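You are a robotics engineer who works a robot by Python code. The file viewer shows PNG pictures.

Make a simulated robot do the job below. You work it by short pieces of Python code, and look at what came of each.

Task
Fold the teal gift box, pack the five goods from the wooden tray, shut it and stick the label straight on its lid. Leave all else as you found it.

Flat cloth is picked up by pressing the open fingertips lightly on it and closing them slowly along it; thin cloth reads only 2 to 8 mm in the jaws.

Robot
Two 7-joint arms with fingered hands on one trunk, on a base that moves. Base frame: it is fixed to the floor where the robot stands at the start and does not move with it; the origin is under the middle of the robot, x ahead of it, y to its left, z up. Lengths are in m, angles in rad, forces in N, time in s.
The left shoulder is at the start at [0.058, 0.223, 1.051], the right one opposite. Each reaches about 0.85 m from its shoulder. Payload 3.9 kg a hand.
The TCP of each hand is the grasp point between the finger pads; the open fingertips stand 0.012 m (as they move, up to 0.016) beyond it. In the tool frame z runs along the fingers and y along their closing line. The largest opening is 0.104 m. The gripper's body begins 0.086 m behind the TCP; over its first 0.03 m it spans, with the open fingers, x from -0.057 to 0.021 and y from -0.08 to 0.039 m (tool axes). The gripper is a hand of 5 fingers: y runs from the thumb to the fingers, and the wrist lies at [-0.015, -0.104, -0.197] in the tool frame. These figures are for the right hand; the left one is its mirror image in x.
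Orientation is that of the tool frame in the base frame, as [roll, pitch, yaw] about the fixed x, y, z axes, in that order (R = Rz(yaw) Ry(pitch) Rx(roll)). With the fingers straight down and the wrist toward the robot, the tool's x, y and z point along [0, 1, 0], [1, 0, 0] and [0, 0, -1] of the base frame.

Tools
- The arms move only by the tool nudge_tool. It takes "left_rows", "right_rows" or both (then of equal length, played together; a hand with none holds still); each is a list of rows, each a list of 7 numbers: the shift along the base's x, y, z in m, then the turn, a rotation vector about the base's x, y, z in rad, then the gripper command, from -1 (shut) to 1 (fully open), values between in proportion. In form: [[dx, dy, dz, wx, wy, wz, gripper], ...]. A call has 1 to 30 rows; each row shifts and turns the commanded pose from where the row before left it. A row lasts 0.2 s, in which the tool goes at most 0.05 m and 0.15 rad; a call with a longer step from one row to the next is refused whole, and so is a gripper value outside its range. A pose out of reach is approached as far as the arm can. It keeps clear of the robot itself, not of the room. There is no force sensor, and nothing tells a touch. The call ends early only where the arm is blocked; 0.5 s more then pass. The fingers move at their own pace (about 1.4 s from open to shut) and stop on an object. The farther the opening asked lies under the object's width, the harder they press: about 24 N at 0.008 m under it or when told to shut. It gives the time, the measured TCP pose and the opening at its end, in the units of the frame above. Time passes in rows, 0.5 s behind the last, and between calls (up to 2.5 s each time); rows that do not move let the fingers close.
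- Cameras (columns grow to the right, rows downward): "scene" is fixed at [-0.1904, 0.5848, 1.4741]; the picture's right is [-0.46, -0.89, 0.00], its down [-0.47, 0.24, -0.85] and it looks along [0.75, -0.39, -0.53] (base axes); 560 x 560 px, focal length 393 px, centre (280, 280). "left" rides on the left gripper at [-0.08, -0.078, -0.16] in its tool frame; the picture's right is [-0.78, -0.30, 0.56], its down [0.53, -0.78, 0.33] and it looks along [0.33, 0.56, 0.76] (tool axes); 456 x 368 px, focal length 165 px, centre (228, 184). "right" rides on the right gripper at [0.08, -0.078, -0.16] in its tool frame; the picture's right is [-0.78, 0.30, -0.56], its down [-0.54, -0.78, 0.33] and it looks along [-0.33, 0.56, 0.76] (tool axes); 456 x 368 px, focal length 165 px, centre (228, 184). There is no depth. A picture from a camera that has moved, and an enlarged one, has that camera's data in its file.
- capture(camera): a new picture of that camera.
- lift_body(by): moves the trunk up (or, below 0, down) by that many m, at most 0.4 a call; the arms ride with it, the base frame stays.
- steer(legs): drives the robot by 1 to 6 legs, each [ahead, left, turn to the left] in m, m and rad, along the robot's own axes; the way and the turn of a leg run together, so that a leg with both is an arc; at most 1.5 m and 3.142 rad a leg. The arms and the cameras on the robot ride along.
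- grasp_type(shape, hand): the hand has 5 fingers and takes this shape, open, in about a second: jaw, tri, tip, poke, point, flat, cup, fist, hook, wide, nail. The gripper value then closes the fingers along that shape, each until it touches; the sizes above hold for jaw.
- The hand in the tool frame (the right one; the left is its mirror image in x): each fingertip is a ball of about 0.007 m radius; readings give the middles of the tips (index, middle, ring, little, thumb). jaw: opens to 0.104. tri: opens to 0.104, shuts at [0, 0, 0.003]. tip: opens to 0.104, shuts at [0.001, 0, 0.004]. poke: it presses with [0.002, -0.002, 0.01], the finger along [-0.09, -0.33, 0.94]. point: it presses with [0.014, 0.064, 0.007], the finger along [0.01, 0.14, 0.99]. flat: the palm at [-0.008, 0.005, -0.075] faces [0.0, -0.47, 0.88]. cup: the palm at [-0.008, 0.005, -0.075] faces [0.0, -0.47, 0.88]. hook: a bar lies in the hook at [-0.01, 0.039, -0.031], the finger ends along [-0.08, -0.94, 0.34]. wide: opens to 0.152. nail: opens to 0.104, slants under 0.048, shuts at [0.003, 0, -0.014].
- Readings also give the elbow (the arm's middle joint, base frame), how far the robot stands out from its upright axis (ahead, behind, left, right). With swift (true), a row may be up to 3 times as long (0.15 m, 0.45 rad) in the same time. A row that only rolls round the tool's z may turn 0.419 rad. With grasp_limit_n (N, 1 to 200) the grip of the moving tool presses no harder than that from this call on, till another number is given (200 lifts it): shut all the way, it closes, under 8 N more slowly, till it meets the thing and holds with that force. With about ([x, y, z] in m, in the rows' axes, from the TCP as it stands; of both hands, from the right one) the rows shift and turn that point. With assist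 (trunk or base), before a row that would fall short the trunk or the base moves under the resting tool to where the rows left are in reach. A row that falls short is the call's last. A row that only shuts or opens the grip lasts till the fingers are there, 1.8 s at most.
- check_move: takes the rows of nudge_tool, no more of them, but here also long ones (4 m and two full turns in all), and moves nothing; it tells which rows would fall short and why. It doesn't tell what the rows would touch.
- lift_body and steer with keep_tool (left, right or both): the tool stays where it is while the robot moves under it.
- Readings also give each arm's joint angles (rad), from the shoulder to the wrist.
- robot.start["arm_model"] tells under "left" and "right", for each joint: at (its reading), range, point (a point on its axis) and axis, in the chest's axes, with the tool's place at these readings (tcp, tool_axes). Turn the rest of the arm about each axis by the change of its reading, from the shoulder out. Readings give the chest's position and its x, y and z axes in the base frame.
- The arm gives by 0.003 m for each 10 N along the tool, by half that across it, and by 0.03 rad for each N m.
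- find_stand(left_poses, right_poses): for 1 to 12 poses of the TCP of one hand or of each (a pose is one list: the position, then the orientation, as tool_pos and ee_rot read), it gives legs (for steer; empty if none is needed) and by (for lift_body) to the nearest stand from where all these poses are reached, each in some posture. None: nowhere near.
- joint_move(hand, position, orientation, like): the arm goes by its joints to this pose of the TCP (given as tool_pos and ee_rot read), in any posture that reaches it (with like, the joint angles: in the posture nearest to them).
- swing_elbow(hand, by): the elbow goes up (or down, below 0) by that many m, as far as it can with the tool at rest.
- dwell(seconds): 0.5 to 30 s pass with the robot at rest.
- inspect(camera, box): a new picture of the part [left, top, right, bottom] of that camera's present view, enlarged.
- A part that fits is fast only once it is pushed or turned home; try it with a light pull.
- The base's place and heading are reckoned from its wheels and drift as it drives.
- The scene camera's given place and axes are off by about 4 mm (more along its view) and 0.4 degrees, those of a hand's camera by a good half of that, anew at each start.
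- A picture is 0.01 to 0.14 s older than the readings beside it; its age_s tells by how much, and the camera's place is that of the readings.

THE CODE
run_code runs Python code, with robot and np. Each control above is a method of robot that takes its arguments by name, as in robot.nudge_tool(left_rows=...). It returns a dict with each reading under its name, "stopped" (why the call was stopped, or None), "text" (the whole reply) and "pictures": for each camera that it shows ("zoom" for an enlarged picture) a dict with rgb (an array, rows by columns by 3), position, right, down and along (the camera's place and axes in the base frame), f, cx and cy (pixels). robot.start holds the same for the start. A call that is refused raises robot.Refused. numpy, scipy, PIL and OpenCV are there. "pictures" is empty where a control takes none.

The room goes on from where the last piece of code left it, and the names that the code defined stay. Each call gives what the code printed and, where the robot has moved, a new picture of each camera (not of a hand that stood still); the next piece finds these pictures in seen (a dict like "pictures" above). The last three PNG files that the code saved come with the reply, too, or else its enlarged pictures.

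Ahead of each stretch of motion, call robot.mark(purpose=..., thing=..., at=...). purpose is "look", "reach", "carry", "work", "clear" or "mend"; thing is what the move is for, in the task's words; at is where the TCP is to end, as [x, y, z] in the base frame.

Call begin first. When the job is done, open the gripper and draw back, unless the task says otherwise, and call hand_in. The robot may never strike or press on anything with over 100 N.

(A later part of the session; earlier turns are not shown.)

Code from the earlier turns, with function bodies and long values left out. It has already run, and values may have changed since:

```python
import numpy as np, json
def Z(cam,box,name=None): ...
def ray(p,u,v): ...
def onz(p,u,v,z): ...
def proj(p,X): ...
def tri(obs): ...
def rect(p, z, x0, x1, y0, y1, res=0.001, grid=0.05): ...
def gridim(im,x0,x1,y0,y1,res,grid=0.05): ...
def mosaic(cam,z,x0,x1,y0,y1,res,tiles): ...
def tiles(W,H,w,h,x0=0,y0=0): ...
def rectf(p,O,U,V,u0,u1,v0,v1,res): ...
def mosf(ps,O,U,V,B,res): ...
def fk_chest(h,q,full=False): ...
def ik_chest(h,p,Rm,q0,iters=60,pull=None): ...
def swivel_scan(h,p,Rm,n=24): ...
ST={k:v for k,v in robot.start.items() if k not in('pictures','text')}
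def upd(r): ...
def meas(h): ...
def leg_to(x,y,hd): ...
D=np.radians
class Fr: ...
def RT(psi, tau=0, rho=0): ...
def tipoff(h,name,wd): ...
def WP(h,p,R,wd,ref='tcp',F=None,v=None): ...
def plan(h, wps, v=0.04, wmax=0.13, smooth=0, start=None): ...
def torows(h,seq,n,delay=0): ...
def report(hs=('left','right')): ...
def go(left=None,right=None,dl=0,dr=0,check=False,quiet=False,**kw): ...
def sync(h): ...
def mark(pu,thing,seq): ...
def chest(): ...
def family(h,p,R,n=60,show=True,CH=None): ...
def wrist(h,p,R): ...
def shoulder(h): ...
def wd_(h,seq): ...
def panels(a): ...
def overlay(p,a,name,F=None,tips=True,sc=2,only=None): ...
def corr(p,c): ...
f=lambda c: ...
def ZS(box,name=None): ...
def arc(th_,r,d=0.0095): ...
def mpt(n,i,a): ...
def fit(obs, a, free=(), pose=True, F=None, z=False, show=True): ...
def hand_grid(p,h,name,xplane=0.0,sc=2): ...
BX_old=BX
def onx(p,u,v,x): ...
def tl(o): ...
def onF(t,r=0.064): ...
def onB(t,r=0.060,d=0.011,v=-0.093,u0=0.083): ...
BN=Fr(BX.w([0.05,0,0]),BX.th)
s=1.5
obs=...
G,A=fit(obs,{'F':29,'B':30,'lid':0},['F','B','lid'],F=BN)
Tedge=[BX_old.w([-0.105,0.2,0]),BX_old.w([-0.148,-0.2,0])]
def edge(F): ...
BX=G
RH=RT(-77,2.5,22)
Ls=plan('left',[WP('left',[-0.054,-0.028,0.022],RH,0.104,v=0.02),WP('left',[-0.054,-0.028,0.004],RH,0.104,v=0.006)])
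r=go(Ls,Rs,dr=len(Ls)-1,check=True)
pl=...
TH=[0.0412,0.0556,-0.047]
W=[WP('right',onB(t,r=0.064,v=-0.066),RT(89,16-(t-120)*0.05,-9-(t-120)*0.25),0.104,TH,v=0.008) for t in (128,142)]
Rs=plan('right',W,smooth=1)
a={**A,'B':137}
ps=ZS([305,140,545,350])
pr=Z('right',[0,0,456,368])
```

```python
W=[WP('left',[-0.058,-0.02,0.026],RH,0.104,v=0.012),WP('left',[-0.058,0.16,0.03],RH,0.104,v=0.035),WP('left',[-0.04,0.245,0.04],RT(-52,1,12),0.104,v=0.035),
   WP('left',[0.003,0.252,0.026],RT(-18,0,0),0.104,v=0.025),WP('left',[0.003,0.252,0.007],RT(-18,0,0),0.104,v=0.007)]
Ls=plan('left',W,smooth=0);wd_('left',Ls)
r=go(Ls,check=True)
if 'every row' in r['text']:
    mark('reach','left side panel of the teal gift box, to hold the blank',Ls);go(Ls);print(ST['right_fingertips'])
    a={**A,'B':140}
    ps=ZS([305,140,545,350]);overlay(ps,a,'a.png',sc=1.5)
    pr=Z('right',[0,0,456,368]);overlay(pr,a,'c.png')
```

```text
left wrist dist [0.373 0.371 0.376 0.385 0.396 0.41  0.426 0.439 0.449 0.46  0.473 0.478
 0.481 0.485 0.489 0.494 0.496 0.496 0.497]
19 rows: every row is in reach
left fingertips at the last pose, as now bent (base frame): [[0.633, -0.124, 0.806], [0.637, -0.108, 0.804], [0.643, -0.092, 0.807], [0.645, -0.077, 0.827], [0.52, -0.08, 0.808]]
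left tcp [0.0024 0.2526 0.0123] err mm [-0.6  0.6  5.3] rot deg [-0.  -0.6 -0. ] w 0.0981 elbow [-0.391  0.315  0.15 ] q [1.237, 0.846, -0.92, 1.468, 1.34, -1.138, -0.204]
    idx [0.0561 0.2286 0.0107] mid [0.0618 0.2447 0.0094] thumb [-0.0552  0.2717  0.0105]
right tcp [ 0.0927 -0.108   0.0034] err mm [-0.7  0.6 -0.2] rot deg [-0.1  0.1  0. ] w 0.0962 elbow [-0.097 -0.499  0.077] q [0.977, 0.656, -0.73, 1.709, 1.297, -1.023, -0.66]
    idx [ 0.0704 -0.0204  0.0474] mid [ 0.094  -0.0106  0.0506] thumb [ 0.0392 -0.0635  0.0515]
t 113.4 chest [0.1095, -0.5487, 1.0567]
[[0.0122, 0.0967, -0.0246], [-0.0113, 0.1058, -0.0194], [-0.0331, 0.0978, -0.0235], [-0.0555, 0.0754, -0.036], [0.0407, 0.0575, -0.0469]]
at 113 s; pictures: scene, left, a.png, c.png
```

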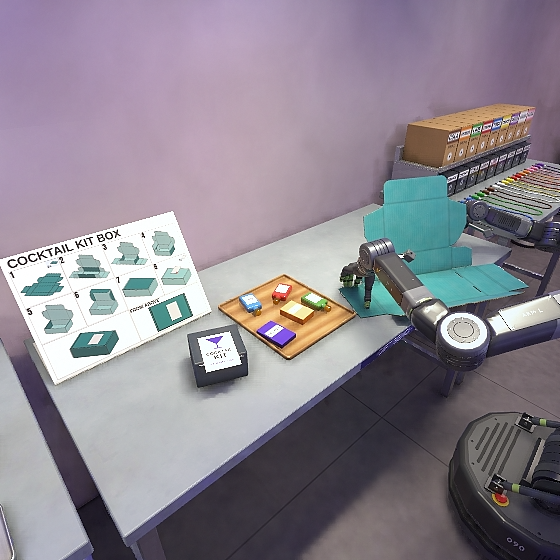

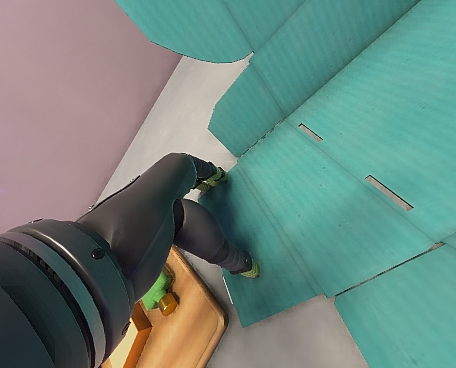

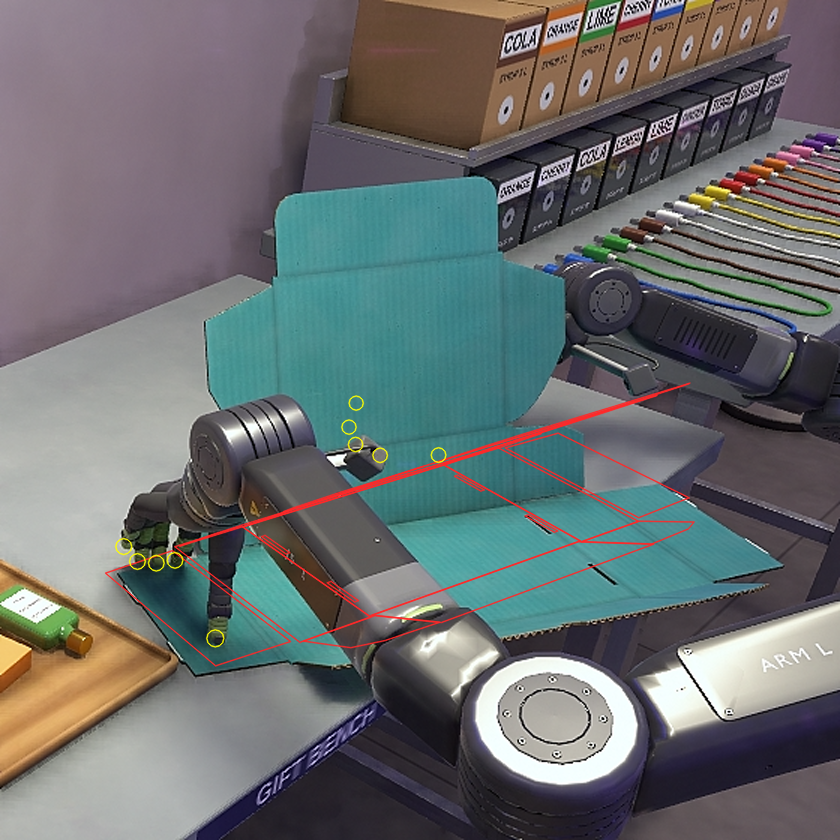

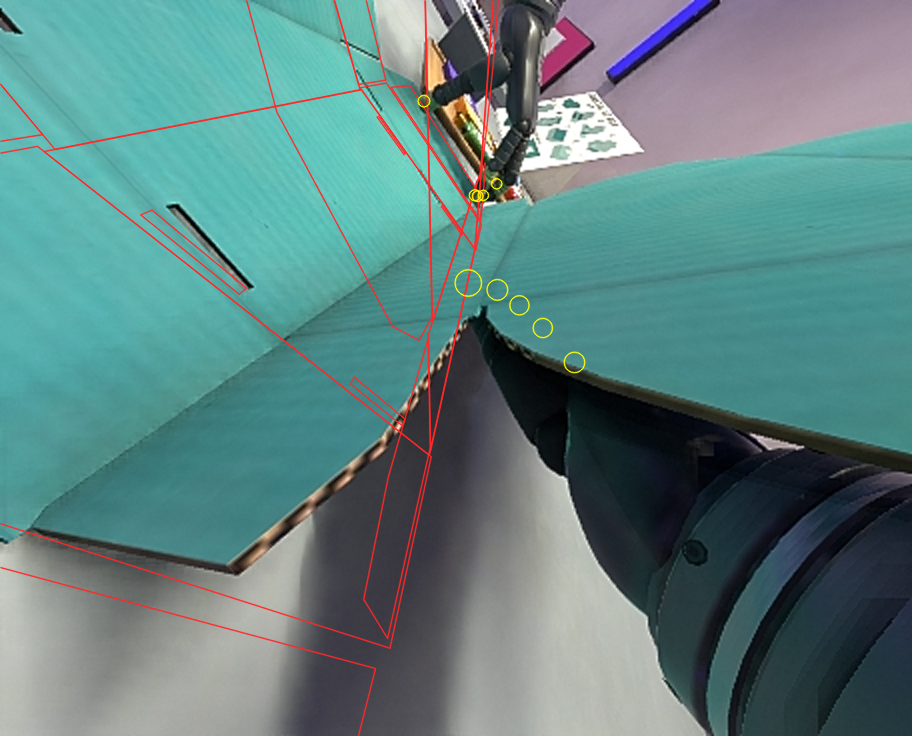

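```python
s=1.5;pl=seen['left']
obs=[(pl,'slotL1','c',311,133),(pl,'slotL0','c',389,193),(pl,'IL',1,243,327),(pl,'eBL',2,208,127),(pl,'fL',3,150,40),(pl,'B',2,252,56),
 (ps,'slotR1','c',539/s,524/s),(ps,'slotR0','c',604/s,574/s),(ps,'IR',1,783/s,566/s),(ps,'IL',1,197/s,672/s),(ps,'eBR',2,583/s,443/s),(ps,'fL',4,205/s,320/s),(ps,'lid',3,504/s,252/s),(ps,'lid',2,273/s,277/s),(ps,'T',(3,4,0.5),387/s,184/s),
 (pr,'slotR1','c',210/2,247/2),(pr,'SR',2,8/2,540/2),(pr,'eBR',2,232/2,566/2),(pr,'B',3,472/2,312/2),(ps,'eFR',2,768/s,586/s)]
G,A=fit(obs,{'F':27,'B':70,'lid':-10,'T':0},['F','B','lid','T'],F=Fr(BX.w([-0.05,0,0]),BX.th-D(12)))
print('edge u0,slope',edge(G),'shoulders',G.b(shoulder('left')),G.b(shoulder('right')))
BX=G;report()
overlay(ps,A,'a.png',G,sc=1.5);overlay(pr,A,'b.png',G)
```

```text
shift [-0.0155  0.0084  0.    ] turn 0.46 heading -11.52 {'F': np.float64(29.4), 'B': np.float64(68.7), 'lid': np.float64(0.6), 'T': np.float64(-1.5)} res mm [ -0.7  -1.3  -2.2  -2.2   0.6  -2.1   0.9   0.2   3.6   0.9  -1.3   3.9
  -1.3   0.6  -1.5  -0.3   0.3  -1.3   0.3   2.9  -0.6 -10.    1.3   2.6
  -1.    1.1   1.1   2.5   0.5   2.8  -1.7  -0.3  -1.   -1.3  -2.2  -1.4
  -1.7  -0.4   0.2  -0. ]
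edge u0,slope (np.float64(-0.05830347617918726), np.float64(-0.4787320344798411)) shoulders [-0.43654508 -0.07168129  0.25019461] [-0.20328102 -0.45193951  0.2511506 ]
left tcp [0.0162 0.2494 0.0123] err mm [-0.7  0.4  5.3] rot deg [ 0.1 -0.6 -0. ] w 0.0981 elbow [-0.382  0.231  0.15 ] q [1.237, 0.846, -0.92, 1.468, 1.34, -1.138, -0.204]
    idx [0.0737 0.2367 0.0107] mid [0.076  0.2536 0.0094] thumb [-0.0441  0.2567  0.0105]
right tcp [ 0.1769 -0.0857  0.0034] err mm [-0.8  0.5 -0.2] rot deg [-0.1  0.1  0. ] w 0.0962 elbow [ 0.069 -0.507  0.077] q [0.977, 0.656, -0.73, 1.709, 1.297, -1.023, -0.66]
    idx [ 0.1374 -0.0044  0.0474] mid [0.1586 0.0098 0.0506] thumb [ 0.1154 -0.0529  0.0515]
t 113.4 chest [0.1095, -0.5487, 1.0567]
at 113 s; pictures: a.png, b.png
```

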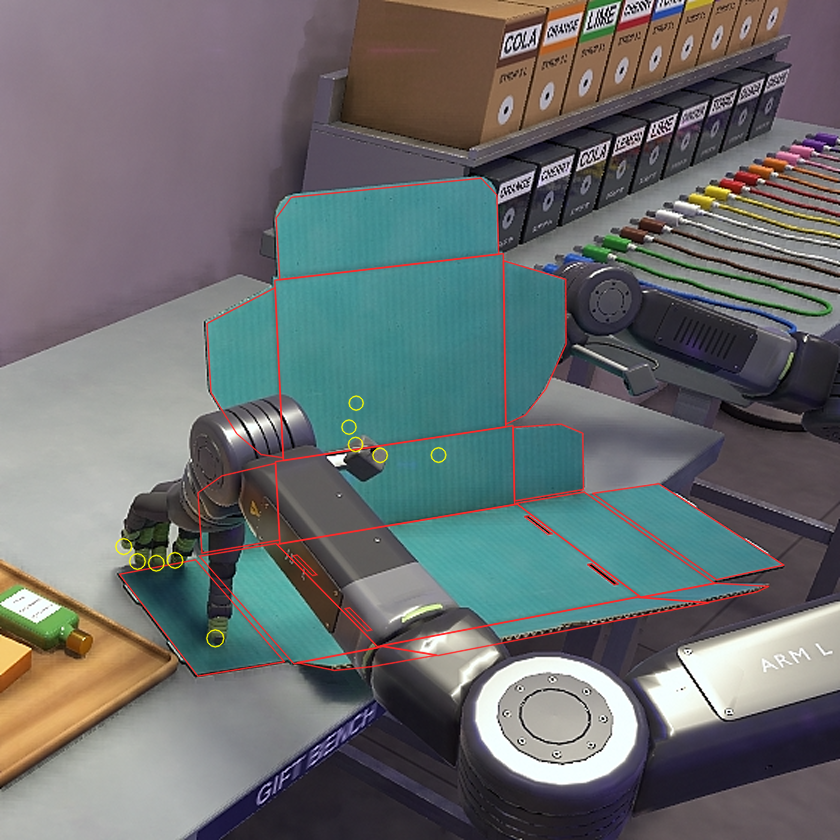

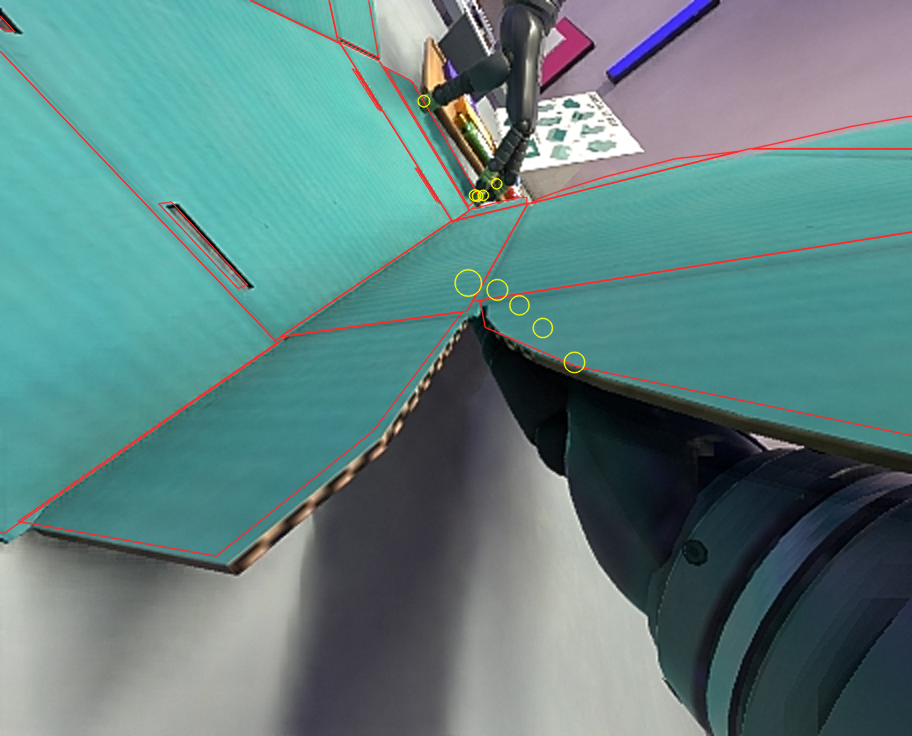

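```python
W=[WP('right',onB(52,r=0.075,v=-0.055),RT(98,16,-8),0.104,TH,v=0.012),WP('right',onB(50,r=0.095,v=-0.055),RT(97,16,-5),0.104,TH,v=0.012)]
Rs=plan('right',W,smooth=1);wd_('right',Rs)
Ls=plan('left',[WP('left',[0.016,0.249,0.022],RT(-7,0,0),0.104,v=0.012),WP('left',[0.002,0.246,0.022],RT(-10,0,0),0.104,v=0.012),WP('left',[0.002,0.246,0.003],RT(-10,0,0),0.104,v=0.006)])
r=go(Ls,Rs,dl=2,check=True)
if 'every row' in r['text']:
    mark('mend','back wall of the teal gift box',Rs);go(Ls,Rs,dl=2)
    a={**A,'B':62}
    ps=ZS([305,140,545,350]);overlay(ps,a,'a.png',sc=1.5)
    pr=Z('right',[0,0,456,368]);overlay(pr,a,'c.png')
```

```text
right wrist dist [0.461 0.473 0.481]
8 rows: every row is in reach
left fingertips at the last pose, as now bent (base frame): [[0.614, -0.127, 0.801], [0.621, -0.111, 0.8], [0.628, -0.096, 0.803], [0.631, -0.081, 0.823], [0.506, -0.078, 0.803]]
right fingertips at the last pose, as now bent (base frame): [[0.683, -0.383, 0.861], [0.707, -0.373, 0.86], [0.728, -0.384, 0.865], [0.747, -0.411, 0.872], [0.65, -0.424, 0.869]]
left tcp [0.0053 0.246  0.0126] err mm [ 3.3 -0.   9.6] rot deg [-0.1 -1.9  0.1] w 0.0944 elbow [-0.397  0.234  0.151] q [1.204, 0.887, -0.892, 1.503, 1.393, -1.126, -0.281]
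    idx [0.0607 0.2309 0.0128] mid [0.0653 0.2466 0.011 ] thumb [-0.0529  0.2561  0.0087]
right tcp [ 0.2056 -0.0901  0.0112] err mm [ 2.2 -0.6 -0.8] rot deg [ 0.1 -0.   0.1] w 0.0962 elbow [ 0.077 -0.495  0.084] q [1.035, 0.621, -0.693, 1.532, 1.431, -1.094, -0.672]
    idx [ 0.1785 -0.0067  0.0603] mid [0.2007 0.0063 0.0599] thumb [ 0.1549 -0.0538  0.0684]
t 116.3 chest [0.1081, -0.5496, 1.0566]
at 117 s; pictures: scene, right, left, a.png, c.png
```

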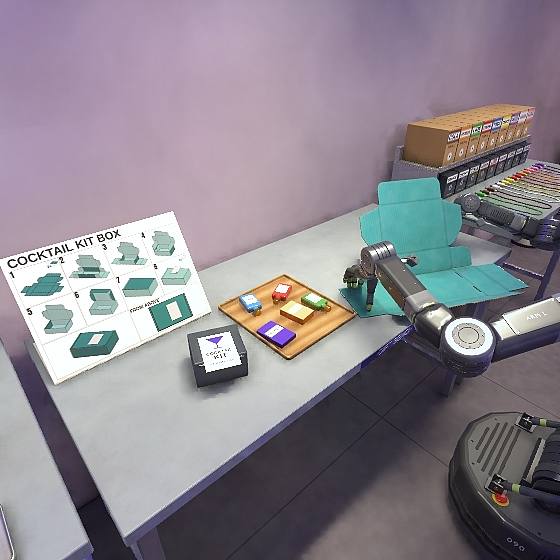

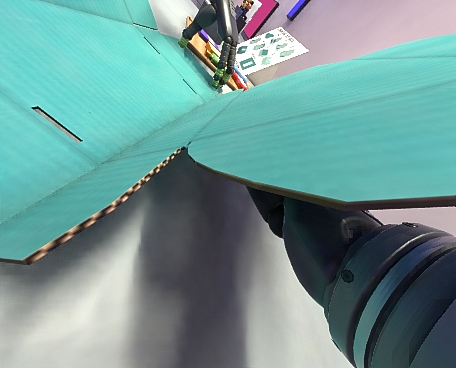

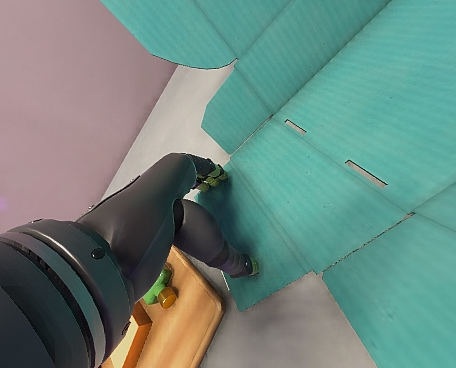

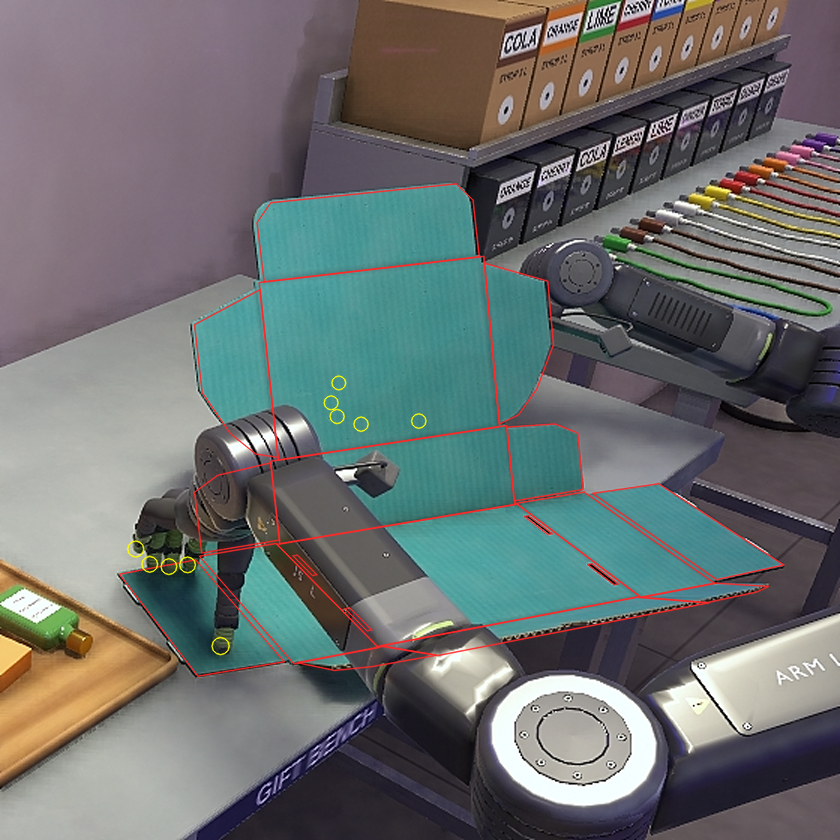

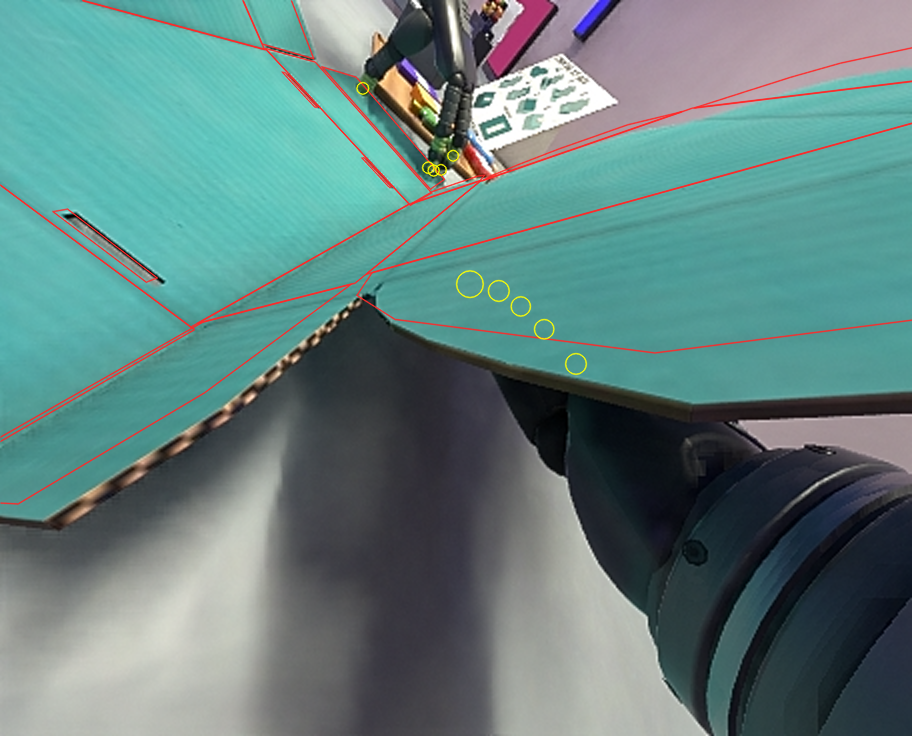

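```python
W=[]
for t in (62,77,92,107,122,137,152,163,172):
    k=(t-60)/112
    W.append(WP('right',onB(t,r=0.104-0.02*k,v=-0.052),RT(97,16-3*k,-5-15*k),0.104,TH,v=0.012))
Rs=plan('right',W,smooth=1);wd_('right',Rs)
r=go(None,Rs,check=True)
if 'every row' in r['text']:
    mark('work','overbend the back wall of the teal gift box',Rs);go(None,Rs);print(ST['right_fingertips'])
    a={**A,'B':168}
    ps=ZS([305,180,560,380]);overlay(ps,a,'a.png',sc=1.5)
    pl=Z('left',[0,0,456,368]);overlay(pl,a,'b.png')
```

```text
right wrist dist [0.477 0.47  0.459 0.447 0.434 0.422 0.41  0.397 0.386 0.375 0.365 0.357
 0.35  0.345 0.342 0.341]
16 rows: every row is in reach
right fingertips at the last pose, as now bent (base frame): [[0.537, -0.351, 0.824], [0.561, -0.341, 0.829], [0.58, -0.352, 0.839], [0.596, -0.378, 0.853], [0.502, -0.391, 0.826]]
left tcp [0.0025 0.2466 0.014 ] err mm [ 0.5  0.6 11. ] rot deg [ 0.2 -1.5  0.1] w 0.0913 elbow [-0.396  0.233  0.147] q [1.208, 0.883, -0.895, 1.496, 1.391, -1.134, -0.284]
    idx [0.0579 0.2316 0.0137] mid [0.0634 0.2465 0.0118] thumb [-0.0525  0.2558  0.0112]
right tcp [ 0.0655 -0.0893  0.0005] err mm [ 0.6 -1.1 15.6] rot deg [ 3.6  2.6 -0.1] w 0.0962 elbow [ 0.047 -0.534  0.054] q [0.836, 0.693, -0.824, 2.138, 0.85, -0.986, -0.178]
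    idx [ 0.0309 -0.0077  0.046 ] mid [0.0518 0.0053 0.0512] thumb [ 0.0154 -0.0494  0.0598]
t 122.6 chest [0.1078, -0.552, 1.0574]
[[0.0113, 0.0959, -0.0243], [-0.0113, 0.1058, -0.0194], [-0.0331, 0.0978, -0.0235], [-0.0555, 0.0754, -0.036], [0.0257, 0.0633, -0.0543]]
at 123 s; pictures: scene, right, a.png, b.png
```

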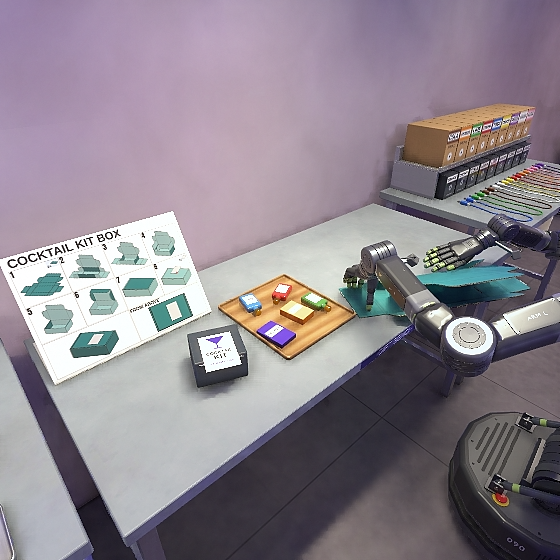

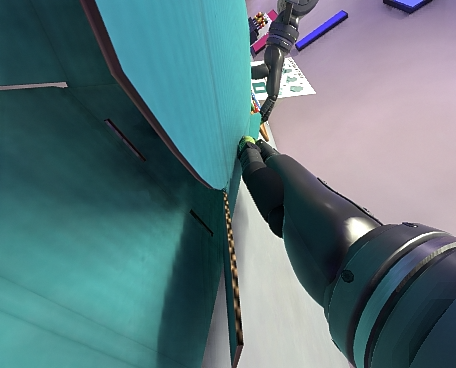

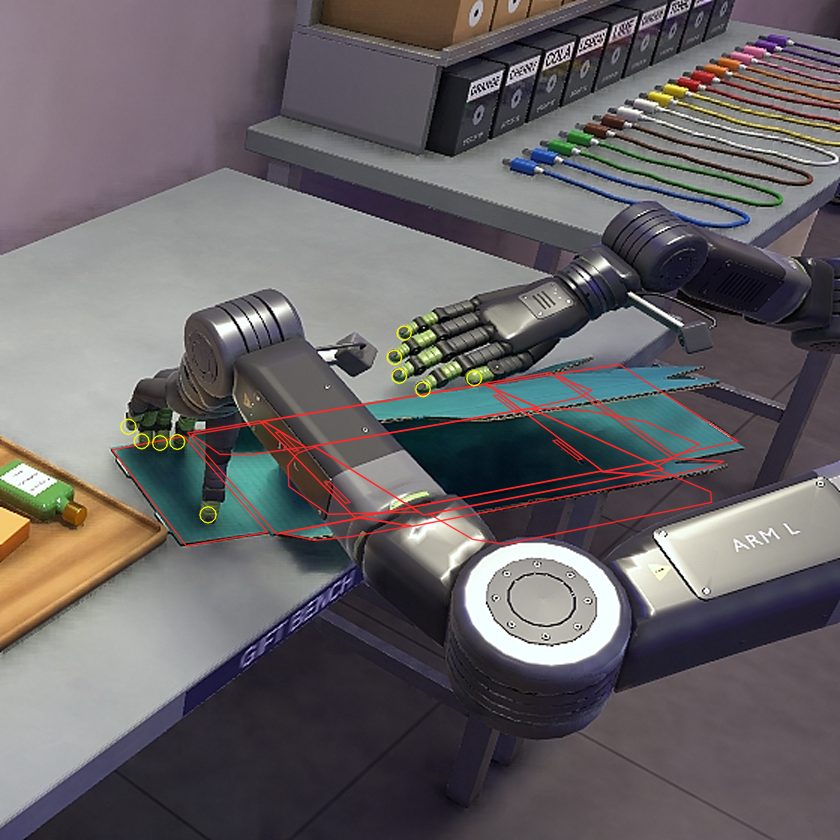

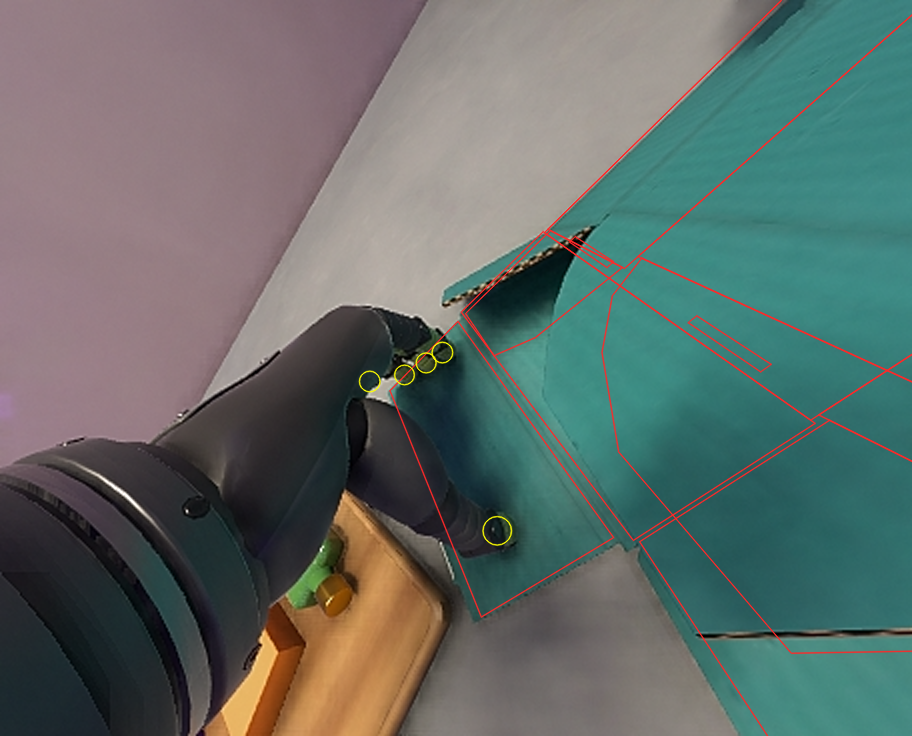

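```python
s=1.5
obs=[(pl,'eBL',2,445/2,303/2),(pl,'B',2,595/2,226/2),(ps,'eBR',2,592/s,360/s)]
_,A3=fit(obs,{**A,'B':135},['B'],pose=False)
W=[]
for t in (150,135,120,105,90,75,60,48):
    k=(t-60)/112
    W.append(WP('right',onB(t,r=0.070+0.014*k,v=-0.052),RT(97,16-3*k,-5-15*k),0.104,TH,v=0.014))
Rs=plan('right',W,smooth=1)
mark('clear','back wall of the teal gift box',Rs);go(None,Rs)
a={**A,'B':65}
ps=ZS([305,140,545,350]);overlay(ps,a,'a.png',sc=1.5)
pl=Z('left',[0,0,456,368]);overlay(pl,a,'b.png')
```

```text
shift [-0. -0.  0.] turn -0.0 heading -11.52 {'B': np.float64(139.2)} res mm [ 8.  10.8 -5.8 -8.7 -3.   0.6]
left tcp [0.005  0.2479 0.0122] err mm [3.  1.9 9.2] rot deg [ 0.1 -1.5  0.6] w 0.0907 elbow [-0.397  0.235  0.151] q [1.21, 0.885, -0.895, 1.503, 1.384, -1.134, -0.267]
    idx [0.0606 0.2333 0.0119] mid [0.0659 0.2482 0.01  ] thumb [-0.0501  0.2566  0.0094]
right tcp [ 0.1886 -0.0855 -0.0093] err mm [2.4 0.9 2.3] rot deg [-0.1 -0.2 -0. ] w 0.0962 elbow [ 0.071 -0.498  0.077] q [1.0, 0.63, -0.73, 1.56, 1.435, -1.042, -0.651]
    idx [ 0.1639 -0.0028  0.0408] mid [0.1852 0.011  0.0395] thumb [ 0.1401 -0.0509  0.0495]
t 126.2 chest [0.1089, -0.5485, 1.0569]
at 127 s; pictures: scene, right, a.png, b.png
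```

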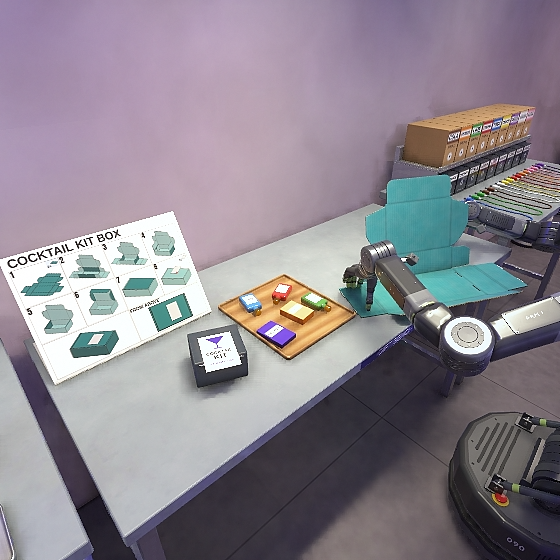

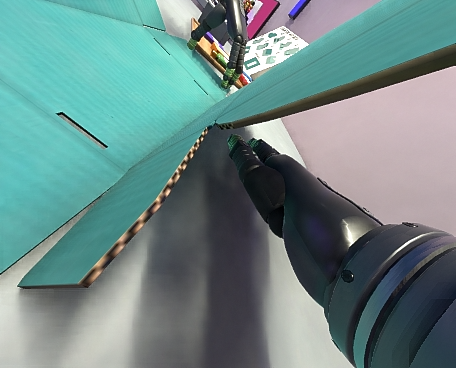

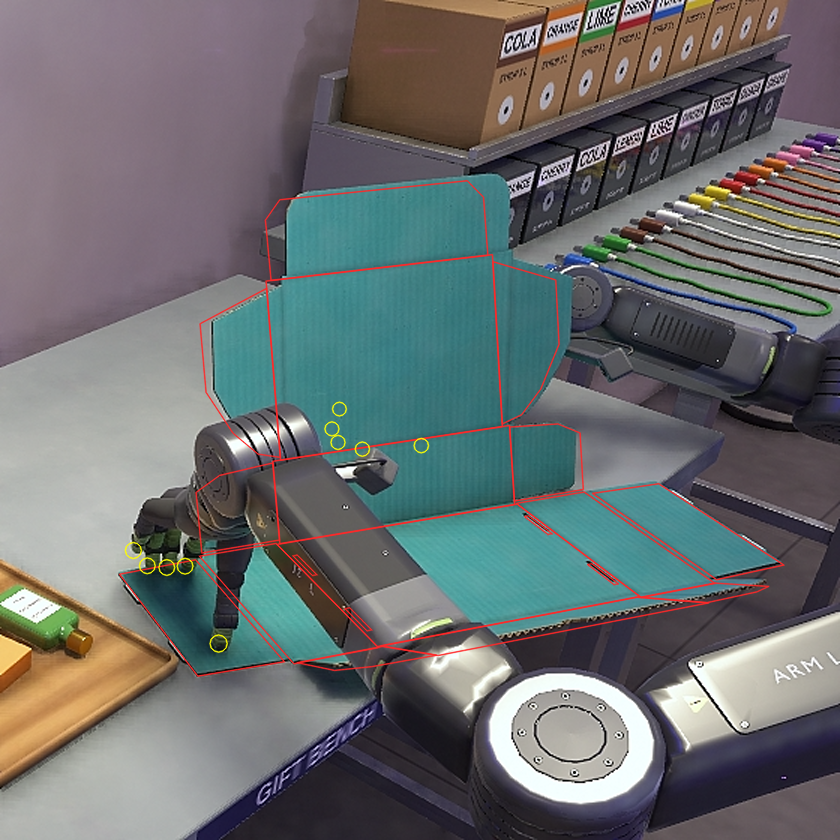

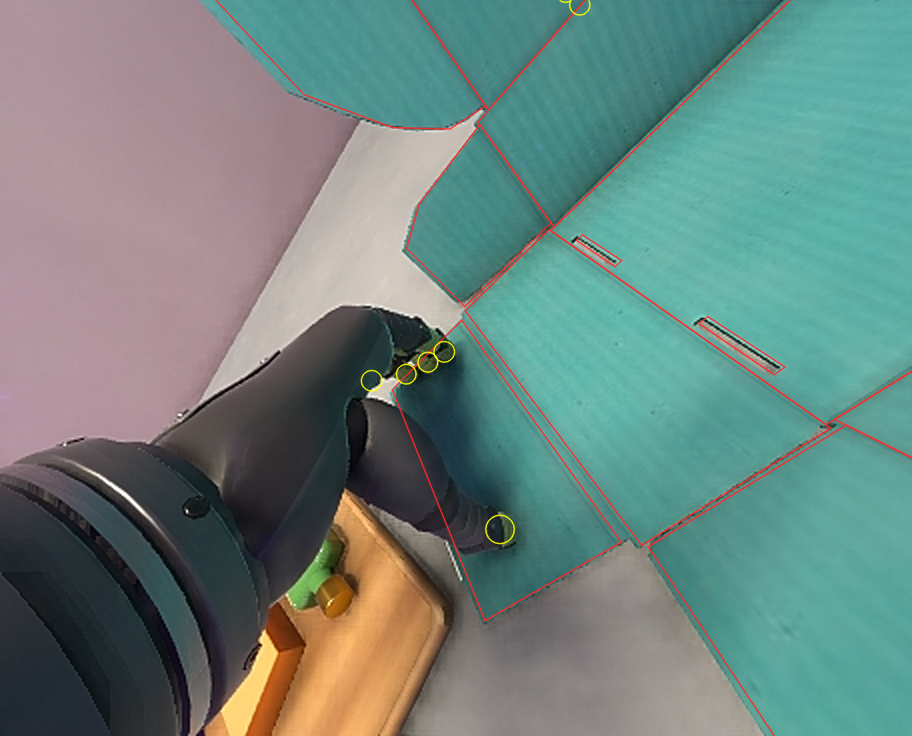

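```python
pr=seen['right'];s=1.5
obs=[(pl,'slotL1','c',595/2,248/2),(pl,'slotL0','c',738/2,343/2),(pl,'eBL',2,404/2,250/2),(pl,'B',2,478/2,124/2),(pl,'fL',3,290/2,93/2),
(ps,'slotR1','c',537/s,521/s),(ps,'slotR0','c',602/s,570/s),(ps,'IR',1,781/s,562/s),(ps,'IL',1,197/s,673/s),(ps,'eBR',2,574/s,435/s),(ps,'fL',4,212/s,320/s),(ps,'lid',3,510/s,249/s),(ps,'lid',2,283/s,277/s),(ps,'eFR',2,766/s,580/s),
(pr,'slotR1','c',82,130),(pr,'eBR',2,82,286),(pr,'B',3,211,125)]
G,A=fit(obs,{**A,'B':64,'lid':8,'eBR':-8},['F','B','lid','eBR'])
BX=G
PT=[0.014,0.063,0.0]
Rs=plan('right',[WP('right',[0.155,-0.20,0.065],RT(97,20,0),0.104,TH,v=0.035),WP('right',[0.135,-0.235,0.075],RT(95,30),0.104,PT,v=0.03)],smooth=1);wd_('right',Rs)
r=go(None,Rs,check=True)
if 'every row' in r['text']:
    mark('reach','right rear ear of the teal gift box',Rs);go(None,Rs)
    r=upd(robot.grasp_type(shape='point',hand='right'));print(ST['right_fingertips']);report(['right'])
    ps=ZS([440,190,540,290]);overlay(ps,A,'a.png',sc=1.5)
```

```text
shift [ 0.0027 -0.0001  0.    ] turn 0.46 heading -11.06 {'F': np.float64(31.7), 'B': np.float64(70.0), 'lid': np.float64(4.2), 'eBR': np.float64(-6.6)} res mm [-0.   0.2 -1.2 -1.4  0.7 -0.4 -0.2 -2.   2.  -2.3 -2.   1.6 -1.9  1.2
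 -1.3 -0.4  0.7  1.7 -1.5 -4.8 -0.3  3.   0.6  2.9 -1.6  2.4 -1.   0.1
 -2.4 -0.7 -1.3 -1.2 -2.1  1.3]
right wrist dist [0.468 0.463 0.46  0.456 0.442 0.423 0.406]
7 rows: every row is in reach
right fingertips at the last pose, as now bent (base frame): [[0.606, -0.582, 0.913], [0.629, -0.573, 0.913], [0.65, -0.585, 0.913], [0.669, -0.613, 0.912], [0.572, -0.625, 0.912]]
left tcp [0.0046 0.2478 0.0123] err mm [3.3 1.7 9.3] rot deg [ 0.1 -1.5  0.2] w 0.0912 elbow [-0.399  0.237  0.15 ] q [1.21, 0.883, -0.894, 1.496, 1.391, -1.133, -0.283]
    idx [0.0599 0.2324 0.012 ] mid [0.0641 0.2478 0.0092] thumb [-0.0504  0.2573  0.0095]
right tcp [ 0.1523 -0.288   0.0437] err mm [-1.4  0.1  0.2] rot deg [-0.4 -0.  -0.2] w 0.0962 elbow [-0.022 -0.696  0.135] q [0.293, 1.204, -0.127, 1.894, 2.157, -0.915, -1.051]
    idx [ 0.1349 -0.2183  0.1129] mid [ 0.1566 -0.205   0.1128] thumb [ 0.11   -0.2666  0.1127]
t 131.5 chest [0.1087, -0.5514, 1.0565]
[[0.0134, 0.0657, -0.0021], [-0.01, -0.0092, -0.0516], [-0.0253, -0.0096, -0.0561], [-0.0374, -0.0094, -0.0613], [0.0192, 0.0335, -0.028]]
right tcp [ 0.152  -0.2884  0.0438] err mm [-1.7 -0.3  0.3] rot deg [-0.4 -0.  -0.2] w 0.0002 elbow [-0.022 -0.695  0.134] q [0.29, 1.206, -0.124, 1.895, 2.159, -0.913, -1.051]
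    idx [ 0.134  -0.2336  0.0781] mid [ 0.1648 -0.3209  0.0841] thumb [ 0.1316 -0.2748  0.0847]
t 132.4 chest [0.1088, -0.5515, 1.0565]
at 133 s; pictures: scene, right, a.png
```

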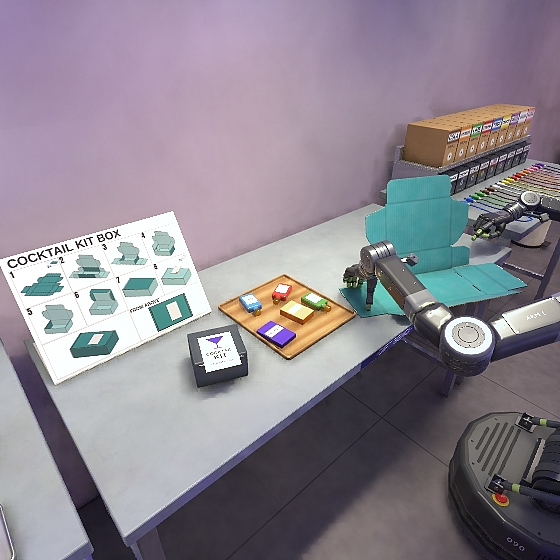

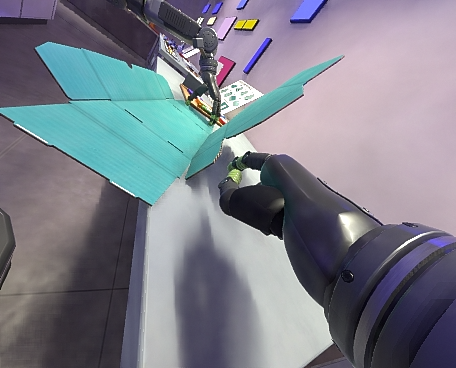

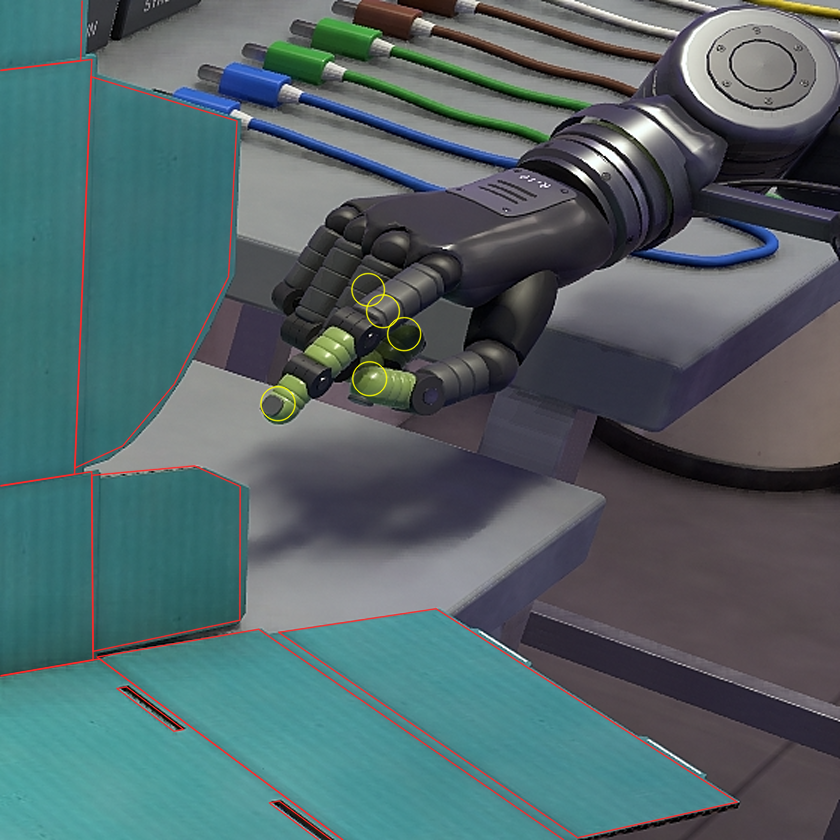

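```python
PT=[0.0134,0.0657,-0.0021]
def earP(wall,side,theta,phi,d=0.058,r=0.043,o=0.0105):
    # wall +1 back, -1 front; side +1 left, -1 right
    t=D(theta);f=D(phi);er=np.array([wall*np.cos(t),0,np.sin(t)]);n=np.array([-wall*np.sin(t),0,np.cos(t)]);vo=np.array([0,side,0.])
    H=np.array([wall*0.083,side*0.126,0.003])
    return H+r*er+d*(vo*np.cos(f)+n*np.sin(f))+o*(-n*np.cos(f)+vo*np.sin(f))
W=[WP('right',earP(1,-1,69,-18)+[0.003,-0.004,0.004],RT(95,32),0.104,PT,v=0.025)]
for f in (0,20,40,60,80,100,122):
    W.append(WP('right',earP(1,-1,69+(6 if 20<f<90 else 0),f),RT(95-f*0.15,32),0.104,PT,v=0.014))
Rs=plan('right',W,smooth=0);wd_('right',Rs)
r=go(None,Rs,check=True)
if 'every row' in r['text']:
    mark('work','fold in the right rear ear of the teal gift box',Rs);go(None,Rs)
    a={**A,'eBR':120}
    ps=ZS([420,190,540,310]);overlay(ps,a,'a.png',sc=1.5)
    pl=Z('left',[300,0,456,126]);overlay(pl,a,'b.png')
```

```text
right wrist dist [0.406 0.409 0.409 0.395 0.377 0.357 0.339 0.322 0.305 0.292 0.28  0.276
 0.274 0.274]
14 rows: every row is in reach
right fingertips at the last pose, as now bent (base frame): [[0.538, -0.455, 0.86], [0.524, -0.545, 0.871], [0.535, -0.557, 0.874], [0.546, -0.563, 0.878], [0.518, -0.491, 0.865]]
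left tcp [0.0036 0.2468 0.0113] err mm [2.4 0.7 8.3] rot deg [ 0.1 -1.2 -0.1] w 0.09 elbow [-0.394  0.239  0.15 ] q [1.21, 0.88, -0.897, 1.491, 1.393, -1.138, -0.286]
    idx [0.0589 0.2311 0.0108] mid [0.0649 0.2468 0.009 ] thumb [-0.0519  0.2557  0.009 ]
right tcp [ 0.0471 -0.1589  0.0257] err mm [-0.7  1.5 -0.5] rot deg [ 0.1 -0.1 -0.2] w 0.0002 elbow [-0.035 -0.631  0.043] q [0.353, 0.867, -0.431, 2.381, 0.78, -0.744, 0.168]
    idx [ 0.0463 -0.1032  0.0598] mid [ 0.048  -0.1959  0.0695] thumb [ 0.0326 -0.1446  0.0644]
t 137.9 chest [0.1069, -0.5502, 1.0578]
at 138 s; pictures: scene, right, a.png, b.png
```

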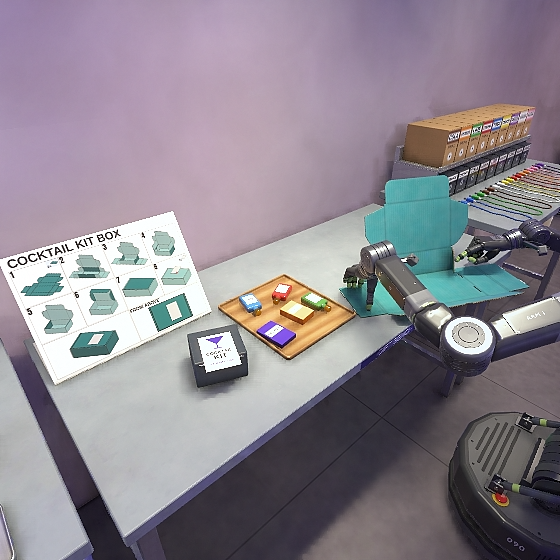

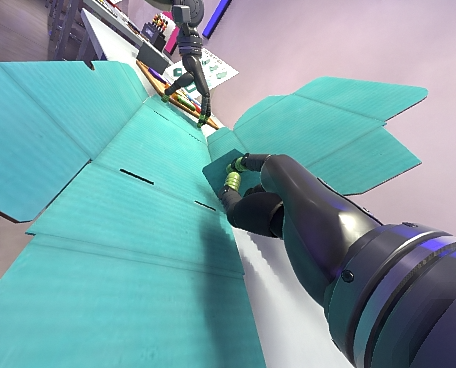

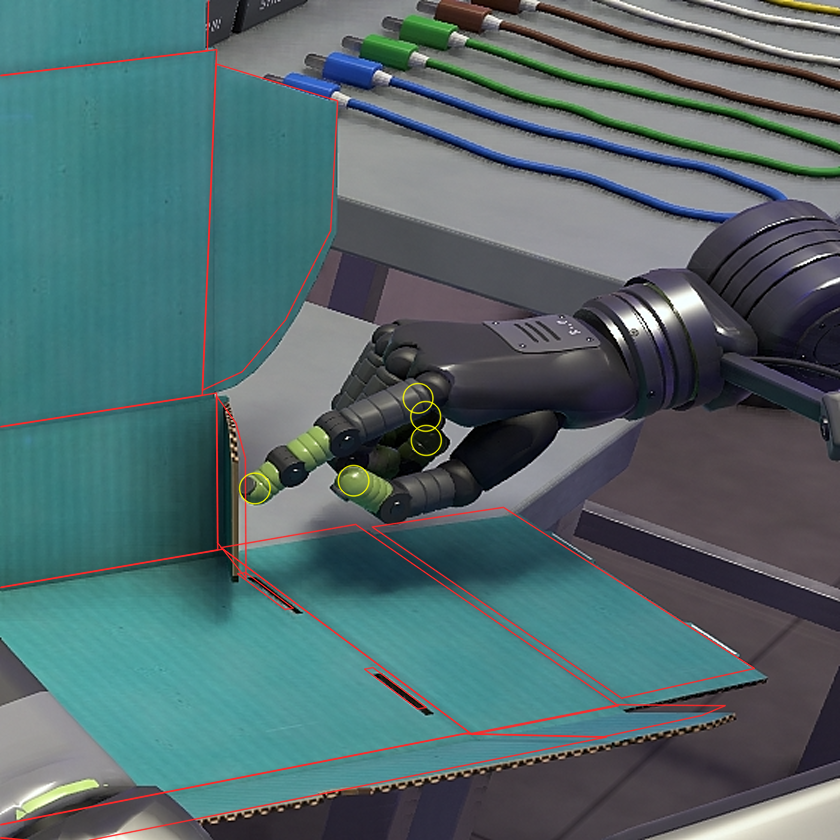

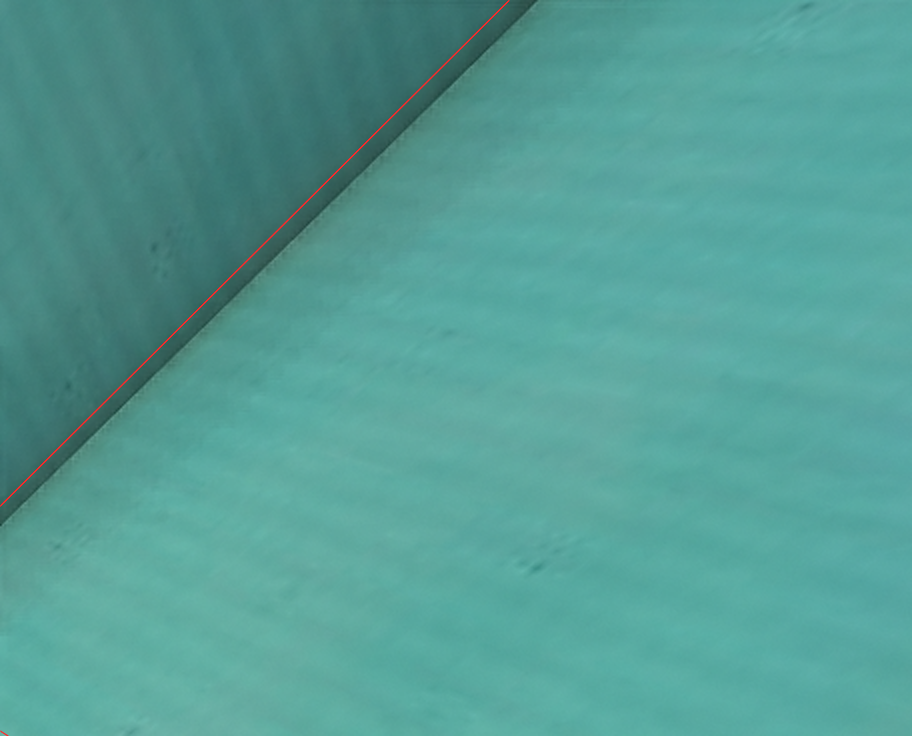

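```python
Rs=plan('right',[WP('right',earP(1,-1,69,85),RT(82,32),0.104,PT,v=0.02),WP('right',[0.055,-0.185,0.07],RT(92,32),0.104,PT,v=0.025),WP('right',[0.06,-0.20,0.11],RT(97,32),0.104,PT,v=0.03)],smooth=1);wd_('right',Rs)
Ls=plan('left',[WP('left',[0.002,0.246,0.03],RT(-10,0,0),0.104,v=0.015),WP('left',[0.0,0.246,0.09],RT(-22,0,0),0.104,v=0.03)])
r=go(Ls,Rs,dl=3,check=True)
tg=BX.w([-0.58,-0.12,0]);lg=leg_to(tg[0],tg[1],0.0);print(tg,lg)
if 'every row' in r['text']:
    mark('clear','right rear ear of the teal gift box',Rs);go(Ls,Rs,dl=3)
    ps=ZS([305,140,545,350]);overlay(ps,{**A,'eBR':62},'a.png',sc=1.5)
```

```text
right wrist dist [0.278 0.283 0.297 0.315 0.327 0.337]
7 rows: every row is in reach
left fingertips at the last pose, as now bent (base frame): [[0.607, -0.136, 0.889], [0.617, -0.123, 0.887], [0.627, -0.109, 0.89], [0.632, -0.095, 0.91], [0.514, -0.07, 0.89]]
right fingertips at the last pose, as now bent (base frame): [[0.533, -0.551, 0.907], [0.551, -0.642, 0.918], [0.565, -0.648, 0.921], [0.577, -0.651, 0.925], [0.526, -0.593, 0.912]]
[-0.07895335 -0.34800913  0.80000002] [-0.13078922839586515, 0.23563730152756007, -0.349]
left tcp [0.0038 0.2464 0.0926] err mm [3.8 0.4 2.6] rot deg [ 0.  0. -0.] w 0.1012 elbow [-0.365  0.239  0.183] q [1.381, 0.824, -0.85, 1.382, 1.539, -1.384, -0.494]
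    idx [0.0548 0.22   0.0909] mid [0.0612 0.2342 0.0876] thumb [-0.0513  0.2689  0.09  ]
right tcp [ 0.0802 -0.2524  0.0731] err mm [ 0.3  0.2 -0.3] rot deg [-0.1  0.1 -0. ] w 0.096 elbow [-0.02  -0.711  0.174] q [0.246, 1.332, -0.175, 2.162, 2.183, -0.672, -0.949]
    idx [ 0.0592 -0.2007  0.1061] mid [ 0.0941 -0.2866  0.117 ] thumb [ 0.0617 -0.2439  0.1118]
t 143.2 chest [0.1092, -0.5504, 1.0592]
at 143 s; pictures: scene, right, left, a.png
```

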